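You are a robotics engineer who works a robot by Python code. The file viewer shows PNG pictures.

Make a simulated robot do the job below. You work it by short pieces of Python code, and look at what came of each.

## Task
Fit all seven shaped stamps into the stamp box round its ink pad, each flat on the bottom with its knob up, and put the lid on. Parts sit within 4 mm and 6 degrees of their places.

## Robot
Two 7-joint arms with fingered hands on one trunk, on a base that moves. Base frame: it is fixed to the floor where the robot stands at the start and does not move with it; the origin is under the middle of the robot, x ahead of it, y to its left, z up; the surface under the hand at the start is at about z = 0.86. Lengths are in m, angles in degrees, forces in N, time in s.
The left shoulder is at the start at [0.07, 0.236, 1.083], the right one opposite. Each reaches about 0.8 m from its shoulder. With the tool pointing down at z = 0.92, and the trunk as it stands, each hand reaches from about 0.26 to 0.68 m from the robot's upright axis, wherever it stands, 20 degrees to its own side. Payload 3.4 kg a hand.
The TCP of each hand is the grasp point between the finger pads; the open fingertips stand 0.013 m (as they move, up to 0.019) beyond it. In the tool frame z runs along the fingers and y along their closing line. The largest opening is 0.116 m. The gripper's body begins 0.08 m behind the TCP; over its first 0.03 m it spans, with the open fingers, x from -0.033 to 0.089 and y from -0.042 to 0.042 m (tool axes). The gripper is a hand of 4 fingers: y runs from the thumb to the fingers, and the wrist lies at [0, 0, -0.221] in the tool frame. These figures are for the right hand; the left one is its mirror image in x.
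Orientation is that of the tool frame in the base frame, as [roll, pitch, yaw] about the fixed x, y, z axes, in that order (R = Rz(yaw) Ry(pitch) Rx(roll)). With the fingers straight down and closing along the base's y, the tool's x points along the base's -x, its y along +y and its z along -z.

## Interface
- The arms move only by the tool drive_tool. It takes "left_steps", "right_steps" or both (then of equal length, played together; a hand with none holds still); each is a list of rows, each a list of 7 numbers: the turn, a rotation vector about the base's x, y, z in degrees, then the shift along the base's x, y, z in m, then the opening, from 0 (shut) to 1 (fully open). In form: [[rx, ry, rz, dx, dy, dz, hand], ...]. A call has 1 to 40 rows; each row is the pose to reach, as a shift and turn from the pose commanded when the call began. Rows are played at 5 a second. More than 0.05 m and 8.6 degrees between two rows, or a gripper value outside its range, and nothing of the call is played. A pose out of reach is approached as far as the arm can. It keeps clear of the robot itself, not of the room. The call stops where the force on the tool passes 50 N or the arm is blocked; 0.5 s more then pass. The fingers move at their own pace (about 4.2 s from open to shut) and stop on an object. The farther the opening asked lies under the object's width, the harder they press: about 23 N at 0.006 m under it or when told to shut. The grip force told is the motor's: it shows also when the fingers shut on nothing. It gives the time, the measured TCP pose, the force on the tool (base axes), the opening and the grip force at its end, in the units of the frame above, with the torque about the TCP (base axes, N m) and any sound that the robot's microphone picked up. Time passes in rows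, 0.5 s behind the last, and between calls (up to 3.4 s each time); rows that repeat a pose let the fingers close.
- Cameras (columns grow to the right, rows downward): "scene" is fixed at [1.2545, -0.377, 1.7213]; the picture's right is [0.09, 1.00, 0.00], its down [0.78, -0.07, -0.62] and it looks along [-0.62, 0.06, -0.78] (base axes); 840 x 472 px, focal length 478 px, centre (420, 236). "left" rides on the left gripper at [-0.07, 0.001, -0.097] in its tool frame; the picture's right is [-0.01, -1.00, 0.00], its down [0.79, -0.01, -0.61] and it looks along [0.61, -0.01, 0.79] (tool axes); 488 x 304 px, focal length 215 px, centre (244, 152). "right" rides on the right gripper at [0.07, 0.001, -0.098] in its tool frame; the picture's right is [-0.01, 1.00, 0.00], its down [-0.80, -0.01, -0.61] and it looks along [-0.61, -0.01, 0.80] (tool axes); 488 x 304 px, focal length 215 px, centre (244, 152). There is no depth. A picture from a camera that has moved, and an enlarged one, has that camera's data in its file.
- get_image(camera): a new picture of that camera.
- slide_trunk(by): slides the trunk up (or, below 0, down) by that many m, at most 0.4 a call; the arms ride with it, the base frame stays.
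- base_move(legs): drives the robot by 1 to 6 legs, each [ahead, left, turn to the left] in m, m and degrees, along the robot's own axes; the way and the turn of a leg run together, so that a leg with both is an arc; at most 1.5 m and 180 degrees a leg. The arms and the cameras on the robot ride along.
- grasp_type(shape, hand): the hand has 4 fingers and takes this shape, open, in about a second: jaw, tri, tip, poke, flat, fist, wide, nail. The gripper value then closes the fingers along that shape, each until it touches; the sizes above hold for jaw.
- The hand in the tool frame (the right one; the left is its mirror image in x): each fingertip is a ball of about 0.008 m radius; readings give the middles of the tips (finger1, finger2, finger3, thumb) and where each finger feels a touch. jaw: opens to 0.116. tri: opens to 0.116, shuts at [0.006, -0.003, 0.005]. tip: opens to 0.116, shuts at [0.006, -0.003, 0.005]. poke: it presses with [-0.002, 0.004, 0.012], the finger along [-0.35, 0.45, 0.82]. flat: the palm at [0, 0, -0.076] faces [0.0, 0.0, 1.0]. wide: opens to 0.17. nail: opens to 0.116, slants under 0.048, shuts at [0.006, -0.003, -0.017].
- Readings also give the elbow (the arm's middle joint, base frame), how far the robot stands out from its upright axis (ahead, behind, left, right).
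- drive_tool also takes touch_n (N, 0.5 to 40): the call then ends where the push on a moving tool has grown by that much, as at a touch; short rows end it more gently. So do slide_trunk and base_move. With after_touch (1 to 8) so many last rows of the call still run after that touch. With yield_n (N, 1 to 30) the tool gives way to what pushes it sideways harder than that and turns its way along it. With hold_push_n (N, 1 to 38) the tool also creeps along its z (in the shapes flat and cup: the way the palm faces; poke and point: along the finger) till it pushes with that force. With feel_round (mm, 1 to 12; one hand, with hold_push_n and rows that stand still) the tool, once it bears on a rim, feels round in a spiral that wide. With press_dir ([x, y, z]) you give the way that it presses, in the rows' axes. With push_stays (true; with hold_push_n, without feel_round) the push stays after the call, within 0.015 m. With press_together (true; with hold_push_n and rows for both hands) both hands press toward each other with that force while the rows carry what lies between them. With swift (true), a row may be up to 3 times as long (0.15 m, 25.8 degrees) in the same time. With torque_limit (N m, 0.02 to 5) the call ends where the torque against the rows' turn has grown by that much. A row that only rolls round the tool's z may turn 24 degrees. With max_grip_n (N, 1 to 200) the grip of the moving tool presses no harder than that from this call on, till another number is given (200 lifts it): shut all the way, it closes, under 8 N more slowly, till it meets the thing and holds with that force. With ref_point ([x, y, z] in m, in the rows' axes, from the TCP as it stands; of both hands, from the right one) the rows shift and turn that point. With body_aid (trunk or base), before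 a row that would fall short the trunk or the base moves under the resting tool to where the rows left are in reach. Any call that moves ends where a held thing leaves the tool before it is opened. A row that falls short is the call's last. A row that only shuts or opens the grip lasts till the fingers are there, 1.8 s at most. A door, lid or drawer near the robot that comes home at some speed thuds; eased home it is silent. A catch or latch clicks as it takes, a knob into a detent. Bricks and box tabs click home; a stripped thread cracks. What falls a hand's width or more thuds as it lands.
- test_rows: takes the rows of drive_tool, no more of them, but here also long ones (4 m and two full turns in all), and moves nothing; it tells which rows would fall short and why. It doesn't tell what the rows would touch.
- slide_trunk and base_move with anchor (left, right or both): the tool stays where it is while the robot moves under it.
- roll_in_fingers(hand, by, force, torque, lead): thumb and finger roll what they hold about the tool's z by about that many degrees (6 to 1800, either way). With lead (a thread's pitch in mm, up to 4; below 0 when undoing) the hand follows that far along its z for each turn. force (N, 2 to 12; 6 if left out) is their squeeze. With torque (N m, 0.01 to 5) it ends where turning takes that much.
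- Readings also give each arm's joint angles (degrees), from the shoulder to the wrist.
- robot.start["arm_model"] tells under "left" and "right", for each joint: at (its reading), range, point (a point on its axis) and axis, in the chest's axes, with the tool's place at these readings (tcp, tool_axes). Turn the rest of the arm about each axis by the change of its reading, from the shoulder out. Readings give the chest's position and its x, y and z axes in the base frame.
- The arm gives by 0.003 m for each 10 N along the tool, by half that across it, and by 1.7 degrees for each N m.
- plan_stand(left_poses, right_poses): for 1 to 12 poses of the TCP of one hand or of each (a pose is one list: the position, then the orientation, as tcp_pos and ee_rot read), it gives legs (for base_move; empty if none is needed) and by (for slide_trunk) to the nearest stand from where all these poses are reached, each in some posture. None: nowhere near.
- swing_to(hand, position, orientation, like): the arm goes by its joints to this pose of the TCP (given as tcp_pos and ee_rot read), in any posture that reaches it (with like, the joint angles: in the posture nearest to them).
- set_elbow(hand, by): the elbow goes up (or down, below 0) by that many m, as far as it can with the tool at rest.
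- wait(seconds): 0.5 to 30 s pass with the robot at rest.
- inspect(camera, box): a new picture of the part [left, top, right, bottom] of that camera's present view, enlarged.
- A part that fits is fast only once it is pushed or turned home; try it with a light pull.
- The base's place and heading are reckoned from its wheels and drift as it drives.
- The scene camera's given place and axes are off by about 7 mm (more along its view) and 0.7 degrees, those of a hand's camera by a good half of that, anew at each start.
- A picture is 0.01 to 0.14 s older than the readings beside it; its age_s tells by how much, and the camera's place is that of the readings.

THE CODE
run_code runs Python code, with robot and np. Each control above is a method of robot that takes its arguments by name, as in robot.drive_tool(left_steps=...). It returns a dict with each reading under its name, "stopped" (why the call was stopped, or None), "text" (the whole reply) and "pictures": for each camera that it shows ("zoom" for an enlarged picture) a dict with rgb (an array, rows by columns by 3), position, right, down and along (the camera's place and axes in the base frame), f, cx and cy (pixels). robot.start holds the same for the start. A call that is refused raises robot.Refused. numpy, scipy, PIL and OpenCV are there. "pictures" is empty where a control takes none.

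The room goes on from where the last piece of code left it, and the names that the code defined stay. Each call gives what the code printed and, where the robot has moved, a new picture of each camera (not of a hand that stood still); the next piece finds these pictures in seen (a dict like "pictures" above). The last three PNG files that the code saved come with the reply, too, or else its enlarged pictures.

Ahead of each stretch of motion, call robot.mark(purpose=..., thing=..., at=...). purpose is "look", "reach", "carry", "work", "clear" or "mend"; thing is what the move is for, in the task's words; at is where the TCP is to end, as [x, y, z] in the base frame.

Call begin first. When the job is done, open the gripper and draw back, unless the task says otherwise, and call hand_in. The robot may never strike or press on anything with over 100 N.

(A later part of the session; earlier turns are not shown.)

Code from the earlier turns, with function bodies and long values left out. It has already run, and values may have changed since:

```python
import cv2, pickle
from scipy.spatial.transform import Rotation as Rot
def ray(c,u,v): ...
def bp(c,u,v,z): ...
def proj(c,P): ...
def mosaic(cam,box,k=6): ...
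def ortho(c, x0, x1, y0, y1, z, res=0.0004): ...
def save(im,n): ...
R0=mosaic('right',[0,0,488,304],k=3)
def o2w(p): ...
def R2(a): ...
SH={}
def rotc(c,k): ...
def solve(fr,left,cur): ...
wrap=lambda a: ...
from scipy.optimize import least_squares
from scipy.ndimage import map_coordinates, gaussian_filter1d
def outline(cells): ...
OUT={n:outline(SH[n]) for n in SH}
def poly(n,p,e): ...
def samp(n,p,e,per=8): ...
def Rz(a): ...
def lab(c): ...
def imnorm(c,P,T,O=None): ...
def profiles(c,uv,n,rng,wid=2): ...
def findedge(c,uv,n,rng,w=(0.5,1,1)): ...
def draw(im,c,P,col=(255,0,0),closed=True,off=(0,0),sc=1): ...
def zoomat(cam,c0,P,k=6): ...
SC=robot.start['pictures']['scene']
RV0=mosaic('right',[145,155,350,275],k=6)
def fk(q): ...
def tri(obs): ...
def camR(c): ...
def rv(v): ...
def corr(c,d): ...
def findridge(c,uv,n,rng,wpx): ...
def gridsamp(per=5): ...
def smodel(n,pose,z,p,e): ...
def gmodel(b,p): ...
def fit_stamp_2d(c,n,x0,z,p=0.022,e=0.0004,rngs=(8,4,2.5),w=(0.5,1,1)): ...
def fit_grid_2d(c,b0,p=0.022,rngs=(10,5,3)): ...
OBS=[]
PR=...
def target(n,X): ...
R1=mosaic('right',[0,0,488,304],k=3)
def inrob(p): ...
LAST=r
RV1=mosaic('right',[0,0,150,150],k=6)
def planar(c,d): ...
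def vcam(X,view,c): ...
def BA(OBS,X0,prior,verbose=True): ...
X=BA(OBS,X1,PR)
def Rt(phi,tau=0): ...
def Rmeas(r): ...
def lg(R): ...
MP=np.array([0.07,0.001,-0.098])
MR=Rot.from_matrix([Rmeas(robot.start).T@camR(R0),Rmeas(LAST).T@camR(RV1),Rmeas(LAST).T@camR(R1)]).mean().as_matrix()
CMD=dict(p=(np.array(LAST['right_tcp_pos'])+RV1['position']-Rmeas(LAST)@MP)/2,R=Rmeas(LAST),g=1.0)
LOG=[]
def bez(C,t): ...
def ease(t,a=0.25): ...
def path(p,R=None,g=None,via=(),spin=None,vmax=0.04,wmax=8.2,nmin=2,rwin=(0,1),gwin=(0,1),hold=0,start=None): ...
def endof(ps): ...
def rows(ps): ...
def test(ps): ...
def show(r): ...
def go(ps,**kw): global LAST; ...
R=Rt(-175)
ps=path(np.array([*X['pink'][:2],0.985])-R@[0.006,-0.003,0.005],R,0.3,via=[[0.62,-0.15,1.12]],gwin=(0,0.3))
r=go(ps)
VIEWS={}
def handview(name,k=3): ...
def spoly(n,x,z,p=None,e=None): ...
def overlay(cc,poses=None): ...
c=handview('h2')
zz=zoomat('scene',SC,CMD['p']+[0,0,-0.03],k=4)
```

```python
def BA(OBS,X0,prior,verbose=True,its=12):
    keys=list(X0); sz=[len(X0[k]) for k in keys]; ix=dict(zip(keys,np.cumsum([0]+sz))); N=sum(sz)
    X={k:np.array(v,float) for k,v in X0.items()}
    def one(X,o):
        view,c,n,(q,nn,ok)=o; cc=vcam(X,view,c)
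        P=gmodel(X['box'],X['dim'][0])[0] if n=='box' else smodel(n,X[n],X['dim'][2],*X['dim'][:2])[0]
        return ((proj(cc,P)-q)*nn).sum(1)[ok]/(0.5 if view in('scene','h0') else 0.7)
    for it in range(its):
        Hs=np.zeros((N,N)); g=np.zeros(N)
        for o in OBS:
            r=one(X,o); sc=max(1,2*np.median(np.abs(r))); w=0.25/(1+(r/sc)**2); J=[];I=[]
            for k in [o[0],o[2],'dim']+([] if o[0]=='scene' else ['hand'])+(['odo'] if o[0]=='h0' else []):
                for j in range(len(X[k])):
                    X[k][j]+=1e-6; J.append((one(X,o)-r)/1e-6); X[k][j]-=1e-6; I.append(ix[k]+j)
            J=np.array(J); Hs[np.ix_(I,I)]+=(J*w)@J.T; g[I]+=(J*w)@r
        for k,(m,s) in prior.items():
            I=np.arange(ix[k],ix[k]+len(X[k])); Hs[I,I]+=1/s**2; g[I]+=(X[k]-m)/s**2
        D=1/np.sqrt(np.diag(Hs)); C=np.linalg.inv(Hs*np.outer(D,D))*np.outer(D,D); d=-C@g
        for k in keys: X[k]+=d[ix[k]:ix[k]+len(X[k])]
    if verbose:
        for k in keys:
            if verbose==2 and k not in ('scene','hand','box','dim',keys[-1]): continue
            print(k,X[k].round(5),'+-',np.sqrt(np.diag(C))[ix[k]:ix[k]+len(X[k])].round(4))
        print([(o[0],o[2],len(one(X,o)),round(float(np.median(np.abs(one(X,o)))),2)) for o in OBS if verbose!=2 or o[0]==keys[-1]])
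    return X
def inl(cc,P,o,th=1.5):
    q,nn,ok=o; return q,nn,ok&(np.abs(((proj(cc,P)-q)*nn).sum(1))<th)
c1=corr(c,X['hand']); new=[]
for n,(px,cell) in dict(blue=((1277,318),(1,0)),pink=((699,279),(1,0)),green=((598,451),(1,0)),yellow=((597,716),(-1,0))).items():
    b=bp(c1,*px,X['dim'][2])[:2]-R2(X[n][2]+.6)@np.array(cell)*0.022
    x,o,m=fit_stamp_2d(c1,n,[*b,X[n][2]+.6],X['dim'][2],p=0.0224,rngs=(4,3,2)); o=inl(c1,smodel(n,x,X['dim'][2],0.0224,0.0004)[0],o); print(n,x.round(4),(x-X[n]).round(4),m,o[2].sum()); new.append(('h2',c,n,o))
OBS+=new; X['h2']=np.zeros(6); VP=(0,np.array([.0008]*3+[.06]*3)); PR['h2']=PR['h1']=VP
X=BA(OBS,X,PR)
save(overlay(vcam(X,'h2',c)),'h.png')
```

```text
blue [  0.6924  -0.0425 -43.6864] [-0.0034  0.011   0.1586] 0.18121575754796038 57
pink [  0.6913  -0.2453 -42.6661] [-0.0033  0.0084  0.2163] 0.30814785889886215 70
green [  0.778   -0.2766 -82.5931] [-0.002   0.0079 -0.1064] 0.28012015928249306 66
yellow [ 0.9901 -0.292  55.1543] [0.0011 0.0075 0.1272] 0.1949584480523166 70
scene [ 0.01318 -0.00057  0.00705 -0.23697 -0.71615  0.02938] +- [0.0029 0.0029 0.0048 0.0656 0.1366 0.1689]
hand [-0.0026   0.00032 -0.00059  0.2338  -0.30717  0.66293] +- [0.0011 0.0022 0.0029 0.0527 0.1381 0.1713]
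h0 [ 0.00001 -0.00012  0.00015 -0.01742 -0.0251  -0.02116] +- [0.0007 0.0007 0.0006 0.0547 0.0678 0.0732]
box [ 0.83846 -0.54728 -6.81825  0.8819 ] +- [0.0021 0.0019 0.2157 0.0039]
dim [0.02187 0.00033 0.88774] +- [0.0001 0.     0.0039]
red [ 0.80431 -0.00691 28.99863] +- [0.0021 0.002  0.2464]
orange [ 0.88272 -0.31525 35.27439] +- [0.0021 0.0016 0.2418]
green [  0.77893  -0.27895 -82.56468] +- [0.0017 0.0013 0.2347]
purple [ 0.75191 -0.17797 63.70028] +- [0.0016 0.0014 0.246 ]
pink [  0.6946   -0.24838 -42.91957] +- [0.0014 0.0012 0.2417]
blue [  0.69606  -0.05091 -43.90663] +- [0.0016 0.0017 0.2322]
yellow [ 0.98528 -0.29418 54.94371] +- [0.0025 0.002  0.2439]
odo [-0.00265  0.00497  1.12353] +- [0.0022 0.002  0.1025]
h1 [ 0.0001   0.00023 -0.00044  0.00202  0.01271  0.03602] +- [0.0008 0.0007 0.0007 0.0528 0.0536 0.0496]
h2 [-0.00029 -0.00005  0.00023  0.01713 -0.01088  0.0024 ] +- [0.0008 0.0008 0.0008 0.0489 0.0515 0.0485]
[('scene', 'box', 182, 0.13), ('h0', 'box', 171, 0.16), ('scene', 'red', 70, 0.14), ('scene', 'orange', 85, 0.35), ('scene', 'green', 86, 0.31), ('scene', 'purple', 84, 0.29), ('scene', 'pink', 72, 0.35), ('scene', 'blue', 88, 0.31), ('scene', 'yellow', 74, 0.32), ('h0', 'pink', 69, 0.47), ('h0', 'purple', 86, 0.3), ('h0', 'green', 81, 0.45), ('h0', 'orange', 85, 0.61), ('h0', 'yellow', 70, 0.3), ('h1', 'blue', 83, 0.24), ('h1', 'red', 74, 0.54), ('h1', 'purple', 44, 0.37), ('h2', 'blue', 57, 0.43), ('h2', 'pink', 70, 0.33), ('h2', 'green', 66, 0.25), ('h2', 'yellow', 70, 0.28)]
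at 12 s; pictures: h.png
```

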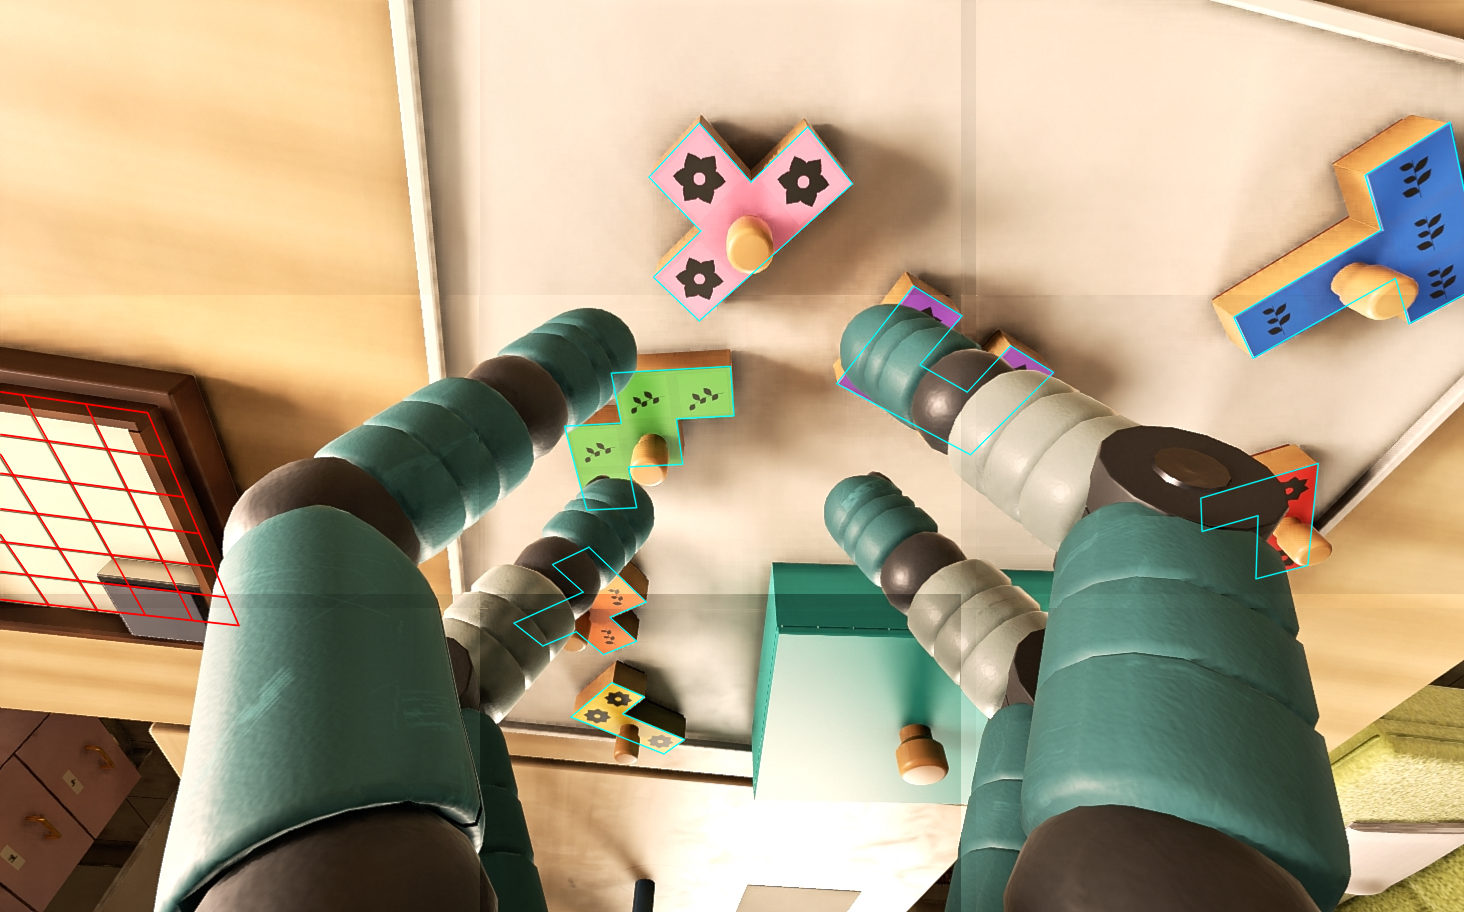

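```python
def toolcam(c,h=None):
    o=dict(c); o['position']=MP.copy(); o['right'],o['down'],o['along']=MR.T; return corr(o,X['hand'] if h is None else h)
def sphere(cc,P,rad,ang):
    d=P-cc['position']; D=np.linalg.norm(d); d=d/D; a=cc['right']-d*(cc['right']@d); a/=np.linalg.norm(a); b=np.cross(d,a)
    ang=np.radians(ang); N=np.outer(np.cos(ang),a)+np.outer(np.sin(ang),b)
    return P-d*rad**2/D+N*rad*np.sqrt(1-rad**2/D**2),np.cross(d,N),N
def circ(P,rad,R=np.eye(3)):
    a=np.linspace(0,2*np.pi,40,endpoint=False); return np.c_[np.cos(a),np.sin(a),0*a]*rad@R.T+P
ims=[]
for cc,y in ((R0,0.0657),(c,0.0247)):
    t=toolcam(cc); im=cc['rgb'].copy()
    for sx in (1,-1):
        for sy in (1,-1): draw(im,t,sphere(t,np.array([0.019*sx,y*sy,0.005]),0.008,np.arange(0,360,10))[0],(255,0,0))
    ims.append(im[270:600,230:1250])
save(cv2.resize(np.vstack(ims),None,fx=1.6,fy=1.6,interpolation=cv2.INTER_CUBIC),'t.png')
ims=[]
for cc,n in ((vcam(X,'h0',RV0),'pink'),(vcam(X,'h0',RV0),'yellow'),(vcam(X,'h1',RV1),'red'),(vcam(X,'h2',c),'blue')):
    u,v=proj(cc,[*X[n][:2],X['dim'][2]]).astype(int); im=cv2.resize(cc['rgb'][v-80:v+80,u-80:u+80],None,fx=3,fy=3,interpolation=cv2.INTER_CUBIC)
    for h,rad in ((0,0.006),(0.008,0.007),(0.018,0.007),(0.02,0.005)): draw(im,cc,circ([*X[n][:2],X['dim'][2]+h],rad),(0,0,255),off=(u-80,v-80),sc=3)
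    draw(im,cc,spoly(n,X[n],X['dim'][2]-0.015),(0,255,255),off=(u-80,v-80),sc=3)
    ims.append(im)
save(np.hstack(ims),'k.png')
```

```text
at 12 s; pictures: t.png, k.png
```

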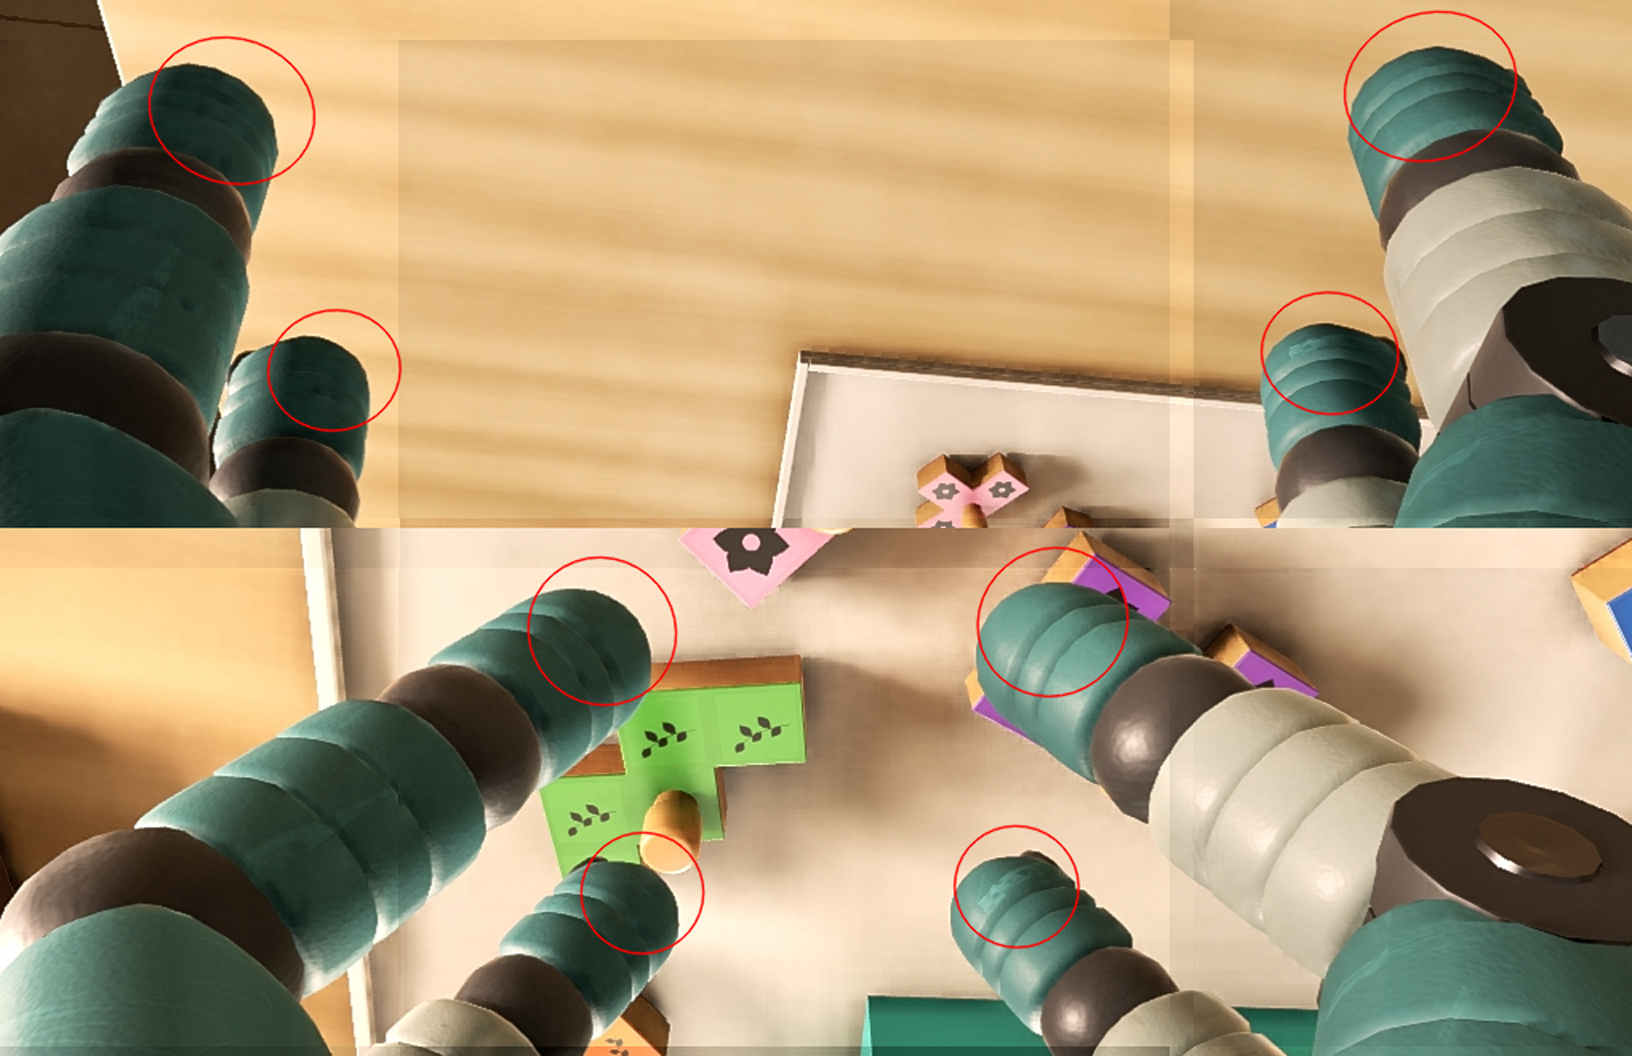

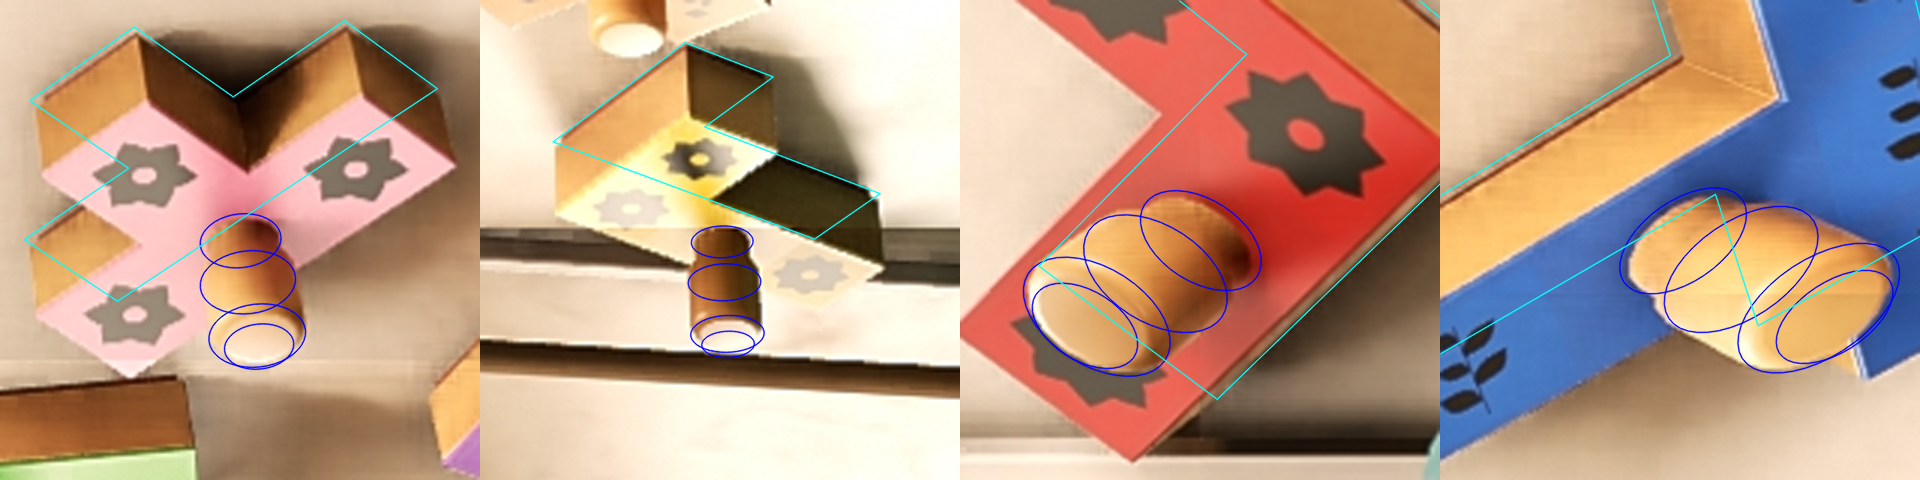

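```python
def capsule(cc,P,dirv,rad,L=0.012):
    d=P-cc['position']; D=np.linalg.norm(d); d=d/D
    a=dirv-d*(dirv@d); a/=np.linalg.norm(a); b=np.cross(d,a)
    ang=np.radians(np.linspace(-90,90,19)); N=np.outer(np.cos(ang),a)+np.outer(np.sin(ang),b)
    Q=P-d*rad**2/D+N*rad*np.sqrt(1-rad**2/D**2); ls=np.linspace(0.001,L,10)[:,None]
    Q=np.vstack([Q[0]-ls[::-1]*dirv,Q,Q[-1]-ls*dirv]); N=np.vstack([np.tile(N[0],(10,1)),N,np.tile(N[-1],(10,1))])
    return Q,np.cross(d,N),N
FV=[(R0,0.0657),(c,0.0249)]; lab(R0)
def fmodel(h,y):
    out=[]
    for k,(cc,yy) in enumerate(FV):
        t=toolcam(cc,h)
        for sx in (1,-1):
            for sy in (1,-1):
                a=np.radians(y[2+k]); dv=np.array([0,-sy*np.sin(a),np.cos(a)])
                out.append((t,)+capsule(t,np.array([0.019*sx,yy*sy,0.0048])+dv*y[1],dv,y[0]))
    return out
h=X['hand'].copy(); h[0]+=0.0012; h[1]-=0.003; y=np.array([0.008,-0.001,10,35.])
for rng in (7,4,3):
    ob=[]
    for t,Q,T,N in fmodel(h,y):
        uv,nn=imnorm(t,Q,T,N); q,g,_=findedge(t,uv,nn,rng,(0.3,1,1)); ob.append((q,nn,g>3))
    def fres(v): return np.concatenate([((proj(t,Q)-q)*nn).sum(1)[ok] for (t,Q,T,N),(q,nn,ok) in zip(fmodel(v[:6],v[6:]),ob)])
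    r=least_squares(lambda v:np.r_[np.arctan(fres(v)/2)*0.5,(v[3:6]-X['hand'][3:])/[.06,.14,.17]],np.r_[h,y],x_scale='jac'); h,y=r.x[:6],r.x[6:]
    print(r.x.round(4),np.median(np.abs(fres(r.x))),np.sqrt(np.diag(np.linalg.inv(r.jac.T@r.jac))).round(4))
ims=[R0['rgb'].copy(),c['rgb'].copy()]
for k,(t,Q,T,N) in enumerate(fmodel(h,y)): draw(ims[k//4],t,Q,(255,0,0),closed=False)
save(cv2.resize(np.vstack([i[270:600,230:1250] for i in ims]),None,fx=1.6,fy=1.6,interpolation=cv2.INTER_CUBIC),'t.png')
HF=h.copy()
PR['hand']=(np.r_[h[:3],0,0,0],np.array([.0005,.0006,.001,.3,.3,.3]))
X=BA(OBS,X,PR)
cs=corr(zz,X['scene']); im=cv2.resize(zz['rgb'],None,fx=2,fy=2,interpolation=cv2.INTER_CUBIC)
for sx in (1,-1):
    for sy in (1,-1):
        a=np.radians(y[3]); dv=np.array([0,-sy*np.sin(a),np.cos(a)])
        draw(im,cs,capsule(cs,c['p']+c['R']@(np.array([0.019*sx,0.0249*sy,0.0048])+dv*y[1]),c['R']@dv,y[0])[0],(255,0,0),closed=False,sc=2)
save(im[150:600,500:1200],'s.png')
```

```text
[-0.001  -0.0027  0.0004  0.2223 -0.276   0.5206  0.0082 -0.002   3.5313 29.5157] 1.3351406268627026 [0.0003 0.0003 0.0006 0.0597 0.1295 0.0952 0.0001 0.0005 2.2786 1.773 ]
[-0.001  -0.0026  0.0003  0.2231 -0.2686  0.4803  0.0083 -0.0022  1.8122 28.09  ] 1.121584718467525 [0.0003 0.0003 0.0007 0.0597 0.1288 0.0977 0.0001 0.0005 2.385  1.5037]
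[-0.001  -0.0026  0.0003  0.2224 -0.2689  0.4697  0.0083 -0.0023  0.967  27.9147] 1.0275601776238878 [0.0003 0.0003 0.0006 0.0597 0.1273 0.0965 0.0001 0.0004 2.1427 1.4651]
scene [ 0.01513 -0.00033  0.01113 -0.24467 -0.80379 -0.08636] +- [0.0026 0.0018 0.0035 0.0652 0.1266 0.1545]
hand [-0.00131 -0.00229  0.00077  0.21864 -0.21564  0.54282] +- [0.0005 0.0006 0.0009 0.0522 0.1292 0.1554]
h0 [ 0.      -0.00016  0.00021 -0.00187 -0.02588 -0.02172] +- [0.0007 0.0007 0.0006 0.0538 0.0673 0.0729]
box [ 0.8375  -0.54584 -6.67331  0.87977] +- [0.0018 0.0017 0.1979 0.0018]
dim [0.02183 0.00033 0.8856 ] +- [0.0001 0.     0.0017]
red [ 0.80202 -0.00636 29.1529 ] +- [0.0016 0.0015 0.2303]
orange [ 0.88109 -0.31405 35.41877] +- [0.0017 0.0014 0.2262]
green [  0.77738  -0.27806 -82.42069] +- [0.0013 0.0011 0.2188]
purple [ 0.75014 -0.17731 63.84945] +- [0.0012 0.001  0.2299]
pink [  0.6931   -0.24775 -42.77508] +- [0.001  0.0009 0.2261]
blue [  0.69405  -0.0506  -43.75536] +- [0.0012 0.0012 0.2154]
yellow [ 0.98345 -0.29275 55.08965] +- [0.002  0.0016 0.2284]
odo [-0.00194  0.00337  1.11729] +- [0.0018 0.0018 0.1025]
h1 [ 0.00012  0.0007   0.00001 -0.01736  0.02431  0.02749] +- [0.0007 0.0007 0.0006 0.0522 0.0529 0.0494]
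h2 [-0.00097 -0.00001  0.00002  0.02716 -0.01838  0.00645] +- [0.0007 0.0007 0.0007 0.0484 0.0513 0.0486]
[('scene', 'box', 182, 0.13), ('h0', 'box', 171, 0.16), ('scene', 'red', 70, 0.15), ('scene', 'orange', 85, 0.36), ('scene', 'green', 86, 0.3), ('scene', 'purple', 84, 0.28), ('scene', 'pink', 72, 0.34), ('scene', 'blue', 88, 0.34), ('scene', 'yellow', 74, 0.33), ('h0', 'pink', 69, 0.47), ('h0', 'purple', 86, 0.31), ('h0', 'green', 81, 0.44), ('h0', 'orange', 85, 0.61), ('h0', 'yellow', 70, 0.3), ('h1', 'blue', 83, 0.23), ('h1', 'red', 74, 0.53), ('h1', 'purple', 44, 0.34), ('h2', 'blue', 57, 0.43), ('h2', 'pink', 70, 0.33), ('h2', 'green', 66, 0.25), ('h2', 'yellow', 70, 0.26)]
at 12 s; pictures: t.png, s.png
```

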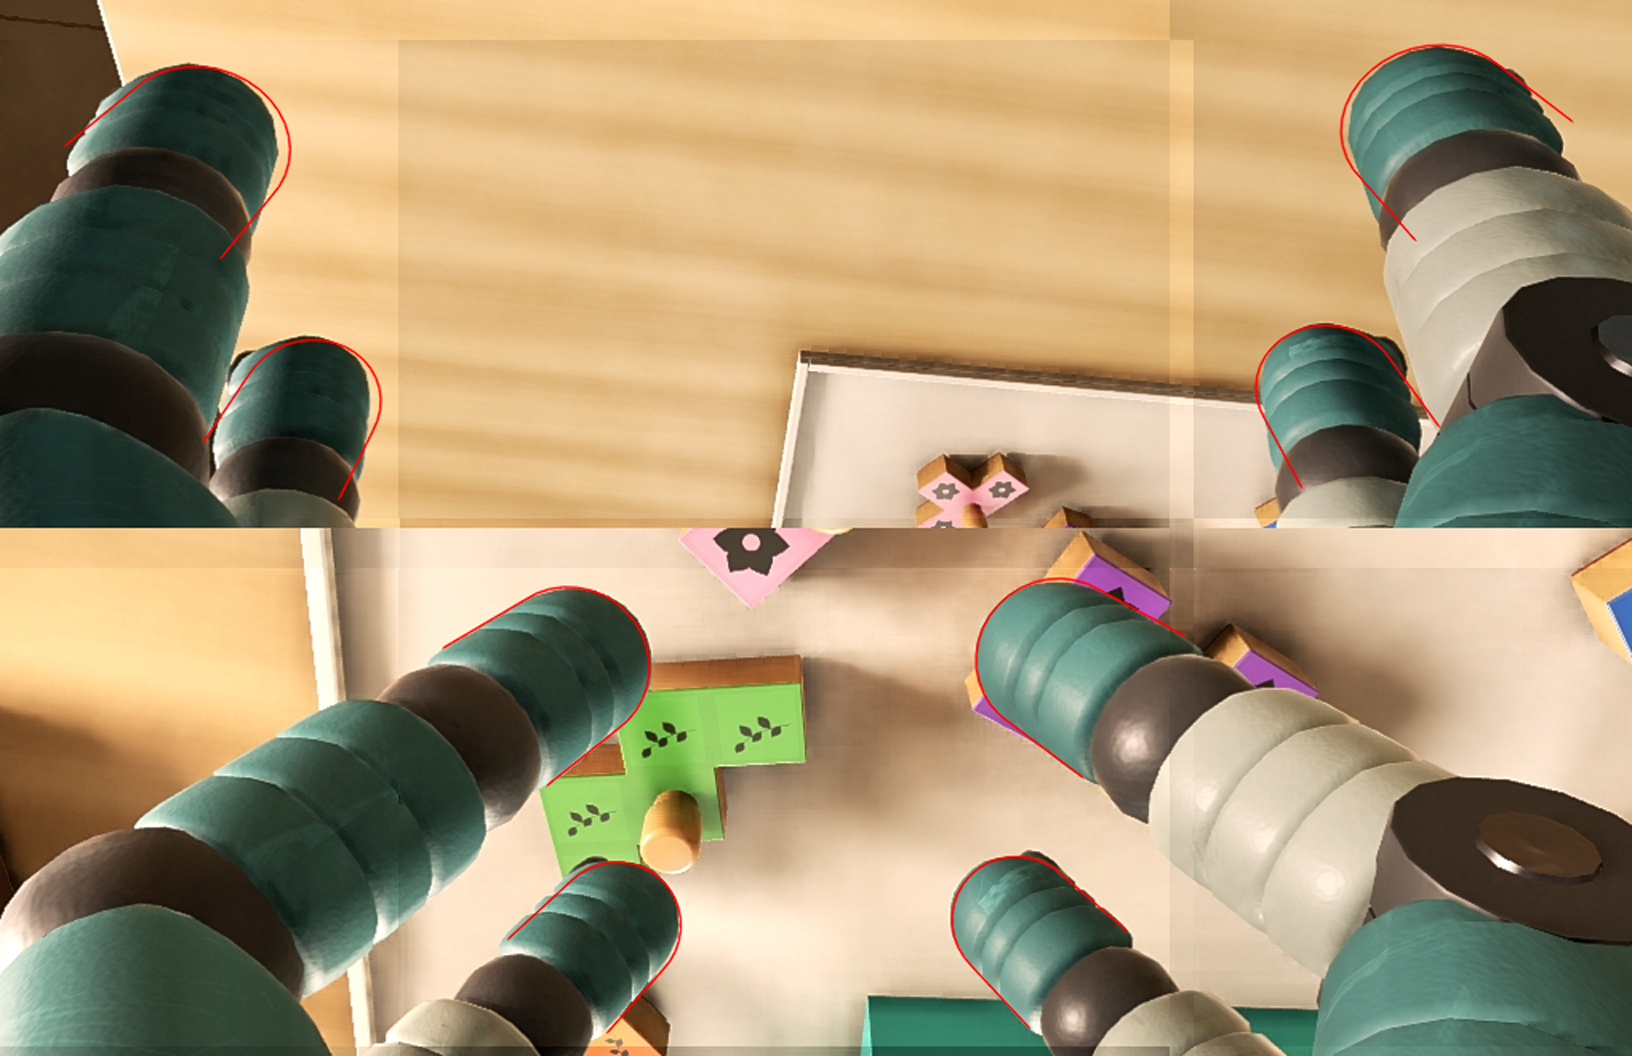

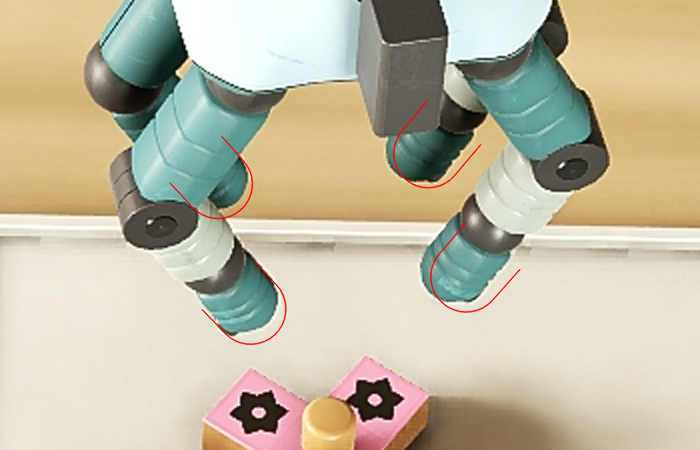

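```python
def toolpose(cc):
    t=toolcam(cc); R=camR(cc)@camR(t).T; return cc['position']-R@t['position'],R
def tocmd(cc,p,R):
    pt,Rt_=toolpose(cc); m=cc['cmd']; return m['p']+p-pt, R@Rt_.T@m['R']
GF=np.array([0.019,0,0.005]); GH=0.012
cc=vcam(X,'h2',c); R=Rt(-175); p=np.array([*X['pink'][:2],X['dim'][2]+GH])-R@GF
pc,_=tocmd(cc,p,R); print(p,pc)
robot.mark(purpose='reach',thing='pink T stamp',at=p.round(3).tolist())
r=go(path(pc,R,0.24,via=[pc+[0,0,0.05]],vmax=0.025,gwin=(0,0.4)))
c=handview('h3'); save(overlay(corr(c,X['hand'])),'h.png')
```

```text
[ 0.71202997 -0.24609563  0.90260011] [ 0.71350023 -0.24500604  0.90014109]
time: 13.9
right_tcp_pos: [0.7119, -0.2462, 0.9023]
right_ee_rot: [-180.0, 0.0, -174.9]
right_wrist_force: [-0.2, 0.1, -0.1]
right_moment: [-0.01, 0.05, 0.02]
right_finger_gap: 0.0266
right_finger_force: 0.1
right_shape: tri
right_fingertips: [[0.0188, 0.0215, 0.0049], [-0.0186, 0.0208, 0.005], [-0.0188, -0.0208, 0.005], [0.0187, -0.0215, 0.005]]
right_joint angles: [56.7, 134.3, -72.5, 105.9, -70.1, 76.9, 142.3]
right_elbow: [0.525, -0.4843, 1.1819]
right joints allow a turn about the tool's z of: [30.0, -310.0]
trunk travel left (down, up): [-0.589, 0.351]
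chest position: [0.086, -0.3678, 1.0831]
meas-cmd mm [-1.6 -1.2  2.2] deg [-0.  -0.   0.1]
tcp read-cmd [-1.6 -1.2  2.2] cam-cmd [-2.7 -2.5  1.5] rot [-0.  -0.   0.1] [ 0.01 -0.09  0.12]
at 14 s; pictures: scene, right, h.png
```

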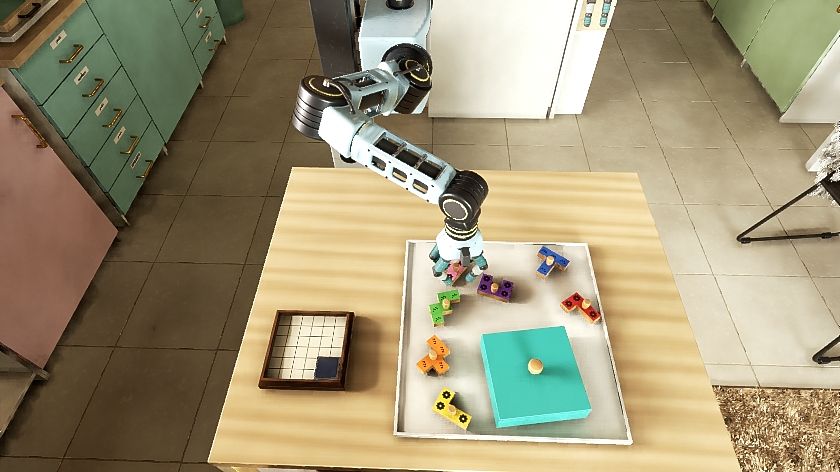

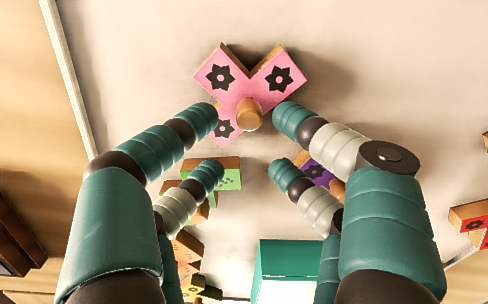

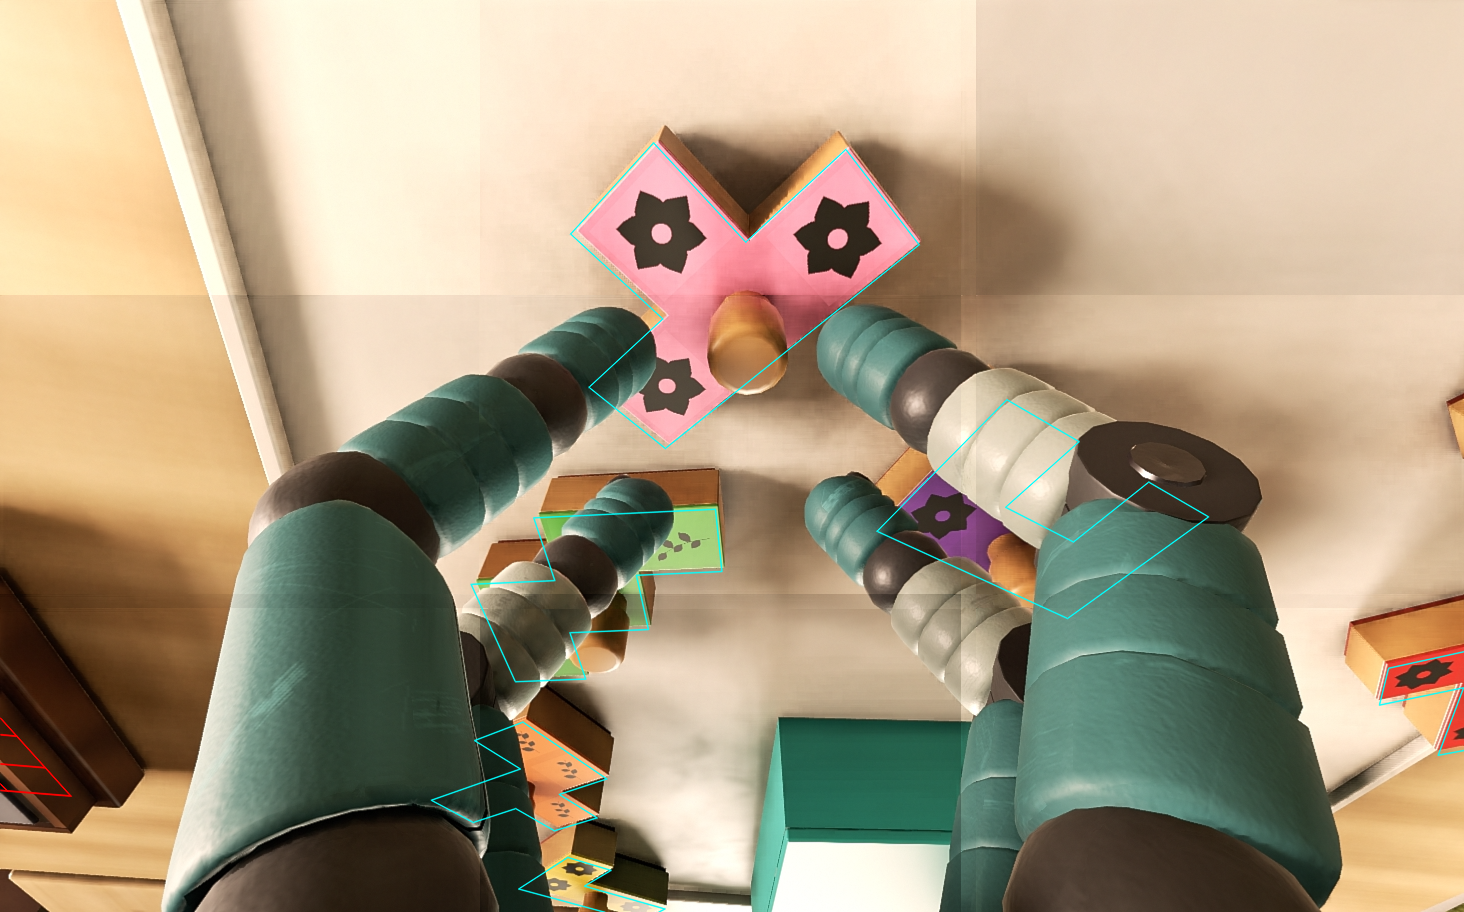

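```python
HUE=dict(red=38,orange=62,green=133,purple=-42,pink=5,blue=-78,yellow=92)
def fingermask(c):
    t=toolcam(c); m=np.zeros(c['rgb'].shape[:2],np.uint8)
    for tip in c['tips']:
        sy=np.sign(tip[1]); base=np.array([tip[0],sy*0.027,-0.082]); d=tip-base; D=np.linalg.norm(d); l1,l2=0.048,0.054
        a=(l1*l1-l2*l2+D*D)/(2*D); hh=np.sqrt(max(l1*l1-a*a,0)); u=d/D; kn=base+u*a+np.array([0,sy*u[2],-sy*u[1]])*hh
        for A,B,r0,r1 in ((tip,kn,0.0088,0.0125),(kn,base,0.013,0.0135)):
            for s in np.linspace(0,1,14):
                Q=sphere(t,A+(B-A)*s,r0+(r1-r0)*s,np.arange(0,360,15))[0]
                if ((Q-t['position'])@t['along']).min()>0.005: cv2.fillConvexPoly(m,proj(t,Q).round().astype(np.int32),1)
    return m
def vis(cc,uv):
    H,W=cc['rgb'].shape[:2]; ok=(uv[:,0]>4)&(uv[:,0]<W-4)&(uv[:,1]>4)&(uv[:,1]<H-4)
    if 'mask' in cc: ok&=cc['mask'][np.clip(uv[:,1],0,H-1).astype(int),np.clip(uv[:,0],0,W-1).astype(int)]==0
    return ok
def sedges(cc,n,P,T,N,rng):
    uv,nn=imnorm(cc,P,T,N); uv=np.nan_to_num(np.clip(uv,-1e4,1e4)); s,pr=profiles(cc,uv,nn,rng+4)
    g=np.linalg.norm(gaussian_filter1d(pr*np.array([.3,1,1]),2,axis=1,order=1),axis=2)*4
    hue=np.degrees(np.arctan2(pr[...,2],pr[...,1])); ch=np.hypot(pr[...,1],pr[...,2])
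    tol=dict(orange=12,yellow=12,red=16).get(n,22); cm=dict(orange=30,yellow=30).get(n,15)
    isin=(np.abs(wrap(hue-HUE[n]))<tol)&(ch>cm)
    g2=g*np.roll(isin,9,axis=1)*np.roll(isin,14,axis=1)*(np.abs(s)<=rng)*np.exp(-0.5*(s/rng/1.2)**2)
    k=g2.argmax(1); ar=np.arange(len(k))
    ok=(g2[ar,k]>1.5)&(np.abs(s[k])<rng-0.2)&vis(cc,uv)&(((P-cc['position'])@cc['along'])>0.03)
    return uv+nn*s[k][:,None],nn,ok
def gedges(cc,rng):
    P,T=gmodel(X['box'],X['dim'][0]); uv,nn=imnorm(cc,P,T); uv=np.nan_to_num(np.clip(uv,-1e4,1e4))
    wpx=0.0007*cc['f']/max((X['box'][[0,1,3]]-cc['position'])@cc['along'],0.08)
    q,g=findridge(cc,uv,nn,rng,wpx); return q,nn,(g>4)&vis(cc,uv)&(((P-cc['position'])@cc['along'])>0.03)&(np.abs(((q-uv)*nn).sum(1))<rng-0.2)
ONTRAY=set(SH)
def locate(name,objs=None,rngs=(12,6,3),d0=None,add=True):
    c=VIEWS[name]; c['mask']=fingermask(c); d=np.zeros(6) if d0 is None else np.array(d0,float); c0=corr(c,X['hand']); objs=objs or sorted(ONTRAY)+['box']
    Ms={n:(gmodel(X['box'],X['dim'][0]) if n=='box' else smodel(n,X[n],X['dim'][2],*X['dim'][:2])) for n in objs}
    for rng in rngs:
        cc=corr(c0,d); ob={n:(gedges(cc,rng) if n=='box' else sedges(cc,n,*Ms[n],rng)) for n in objs}
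        def f(d):
            cc=corr(c0,d); r=np.concatenate([((proj(cc,Ms[n][0])-q)*nn).sum(1)[ok] for n,(q,nn,ok) in ob.items()]); sc=rng/4
            return np.r_[np.sign(r)*np.sqrt(np.log1p((r/sc)**2))*0.7,d/VP[1]/1.5]
        d=least_squares(f,d,x_scale=VP[1]).x
    cc=corr(c0,d); X[name]=d; PR[name]=VP; OBS[:]=[o for o in OBS if o[0]!=name]; rep=[]
    for n,o in ob.items():
        o2=inl(cc,Ms[n][0],o,2.0)
        if o[2].sum(): rep.append((n,int(o2[2].sum()),int(o[2].sum()),round(float(np.median(np.abs(((proj(cc,Ms[n][0])-o[0])*o[1]).sum(1)[o[2]]))),2)))
        if add and o2[2].sum()>=15: OBS.append((name,{k:v for k,v in c.items() if k not in('lab','mask')},n,o2))
    print(name,d.round(4),rep); return cc
def lmodel(n): return smodel(n,[0,0,0],0,*X['dim'][:2])
def fit6(cams,n,p,R,rngs=(12,6,3),sig=(.003,.003,.003,3,3,5)):
    P,T,N=lmodel(n); d=np.zeros(6); sig=np.array(sig)
    for rng in rngs:
        Rr=rv(d[3:])@R; ob=[sedges(cc,n,P@Rr.T+p+d[:3],T@Rr.T,N@Rr.T,rng) for cc in cams]
        def raw(d): Q=P@(rv(d[3:])@R).T+p+d[:3]; return [((proj(cc,Q)-q)*nn).sum(1)[ok] for cc,(q,nn,ok) in zip(cams,ob)]
        def f(d): r=np.concatenate(raw(d)); sc=rng/4; return np.r_[np.sign(r)*np.sqrt(np.log1p((r/sc)**2))*0.7,d/sig]
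        s=least_squares(f,d,x_scale=[1e-3]*3+[1]*3); d=s.x
    print(' fit',n,[(len(r),round(float(np.median(np.abs(r))),2)) for r in raw(d) if len(r)],'sd',(np.sqrt(np.diag(np.linalg.inv(s.jac.T@s.jac)))*[1e3,1e3,1e3,1,1,1]).round(2))
    return p+d[:3],rv(d[3:])@R
cc=locate('h3'); X=BA(OBS,X,PR,verbose=2,its=5); cc=vcam(X,'h3',c)
pt,Rq=toolpose(cc); print('knob in tool',Rq.T@(np.array([*X['pink'][:2],X['dim'][2]+GH])-pt),'true-cmd',pt-CMD['p'])
im=overlay(cc); im[cv2.morphologyEx(c['mask'],cv2.MORPH_GRADIENT,np.ones((3,3)))>0]=(255,0,255); save(im,'h.png')
```

```text
h3 [-0.0008  0.001  -0.0008  0.0139  0.0294  0.0734] [('green', 32, 33, 0.23), ('orange', 37, 37, 0.22), ('pink', 53, 53, 0.22), ('purple', 4, 4, 1.04), ('red', 36, 36, 0.01), ('yellow', 19, 19, 0.31)]
scene [ 0.01559  0.00015  0.00974 -0.25694 -0.81532 -0.11585] +- [0.0024 0.0016 0.0027 0.0615 0.1224 0.1498]
hand [-0.00132 -0.00218  0.00101  0.21975 -0.17307  0.54664] +- [0.0004 0.0006 0.0009 0.0437 0.1213 0.1507]
box [ 0.83818 -0.54599 -6.64268  0.87866] +- [0.0015 0.0014 0.1925 0.0013]
dim [0.02188 0.00033 0.88454] +- [0.0001 0.     0.0013]
h3 [-0.00046  0.00051 -0.00029  0.00461  0.01085  0.03728] +- [0.0005 0.0005 0.0006 0.0454 0.0419 0.0423]
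[('h3', 'green', 32, 0.33), ('h3', 'orange', 37, 0.39), ('h3', 'pink', 53, 0.25), ('h3', 'red', 36, 0.09), ('h3', 'yellow', 19, 0.42)]
knob in tool [0.01820008 0.00155425 0.00594037] true-cmd [-0.00191108 -0.00227886  0.0023515 ]
at 14 s; pictures: h.png
```

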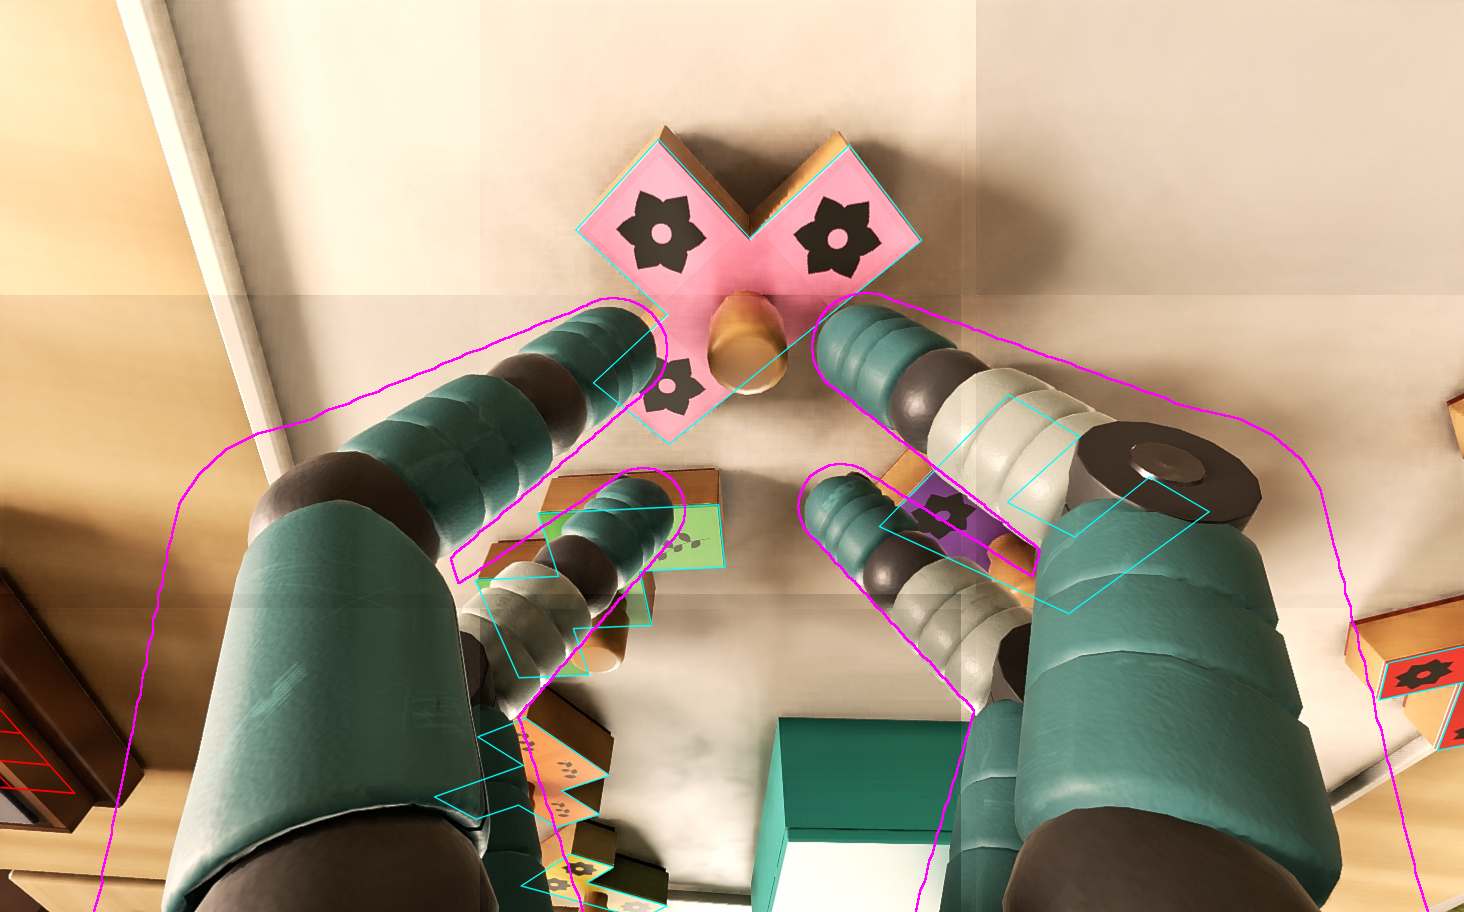

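```python
def sync(cc):
    pt,Rq=toolpose(cc); print('true-cmd mm',((pt-CMD['p'])*1e3).round(2),lg(Rq@CMD['R'].T).round(2)); CMD['p']=pt; CMD['R']=Rq
sync(cc)
p=np.array([*X['pink'][:2],X['dim'][2]+GH])-CMD['R']@GF
r=go([(p,CMD['R'],0.2),(p,CMD['R'],0.0),(p,CMD['R'],0.0)],max_grip_n=10)
c=handview('h4'); ONTRAY.discard('pink'); cc=locate('h4')
def rpy(R): return Rot.from_matrix(R).as_euler('xyz',degrees=True)
pp,RR=fit6([cc],'pink',np.array([*X['pink'][:2],X['dim'][2]]),Rz(X['pink'][2])); print(pp,rpy(RR),X['pink'])
pt,Rq=toolpose(cc); print('knob in tool',Rq.T@(pp+RR@[0,0,GH]-pt))
save(overlay(cc),'h.png')
```

```text
true-cmd mm [-1.91 -2.28  2.35] [ 0.04 -0.04  0.09]
time: 15.8
right_tcp_pos: [0.7145, -0.2453, 0.9018]
right_ee_rot: [-180.0, 0.0, -174.9]
right_wrist_force: [0.7, 0.0, 0.6]
right_mean force: [0.14, 0.47, -0.17]
right_moment: [-0.01, 0.03, 0.01]
right_finger_gap: 0.0073
right_finger_force: 9.7
right_shape: tri
right_fingertips: [[0.0198, 0.0112, 0.0038], [-0.0187, 0.0053, 0.0024], [-0.019, -0.0061, 0.003], [0.018, -0.0122, 0.0038]]
right_touch: [[0.0196, 0.0072, 0.0042], -, -, [0.0185, -0.006, 0.0044]]
right_joint angles: [56.5, 133.8, -72.4, 105.6, -70.2, 76.8, 142.4]
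right_elbow: [0.5269, -0.4818, 1.1843]
right joints allow a turn about the tool's z of: [30.0, -310.0]
trunk travel left (down, up): [-0.589, 0.351]
chest position: [0.0861, -0.3678, 1.0831]
meas-cmd mm [2.3 0.4 0.2] deg [-0.04  0.04  0.01]
tcp read-cmd [2.3 0.4 0.2] cam-cmd [-0.9  0.4 -0.7] rot [-0.04  0.04  0.01] [ 0.   -0.08  0.01]
h4 [ 0.0001 -0.0001  0.0003  0.0559  0.0109  0.0261] [('green', 14, 14, 0.06), ('orange', 12, 12, 0.33), ('purple', 5, 5, 0.28), ('red', 35, 35, 0.27), ('yellow', 9, 9, 0.5)]
 fit pink [(48, 0.19)] sd [0.07 0.05 0.18 0.51 0.4  0.16]
[ 0.6937584  -0.24710385  0.88506534] [  0.35781055  -0.668987   -41.47463619] [  0.69332699  -0.24734602 -42.74798925]
knob in tool [ 0.01937079 -0.0002134   0.00390001]
at 16 s; pictures: scene, right, h.png
```

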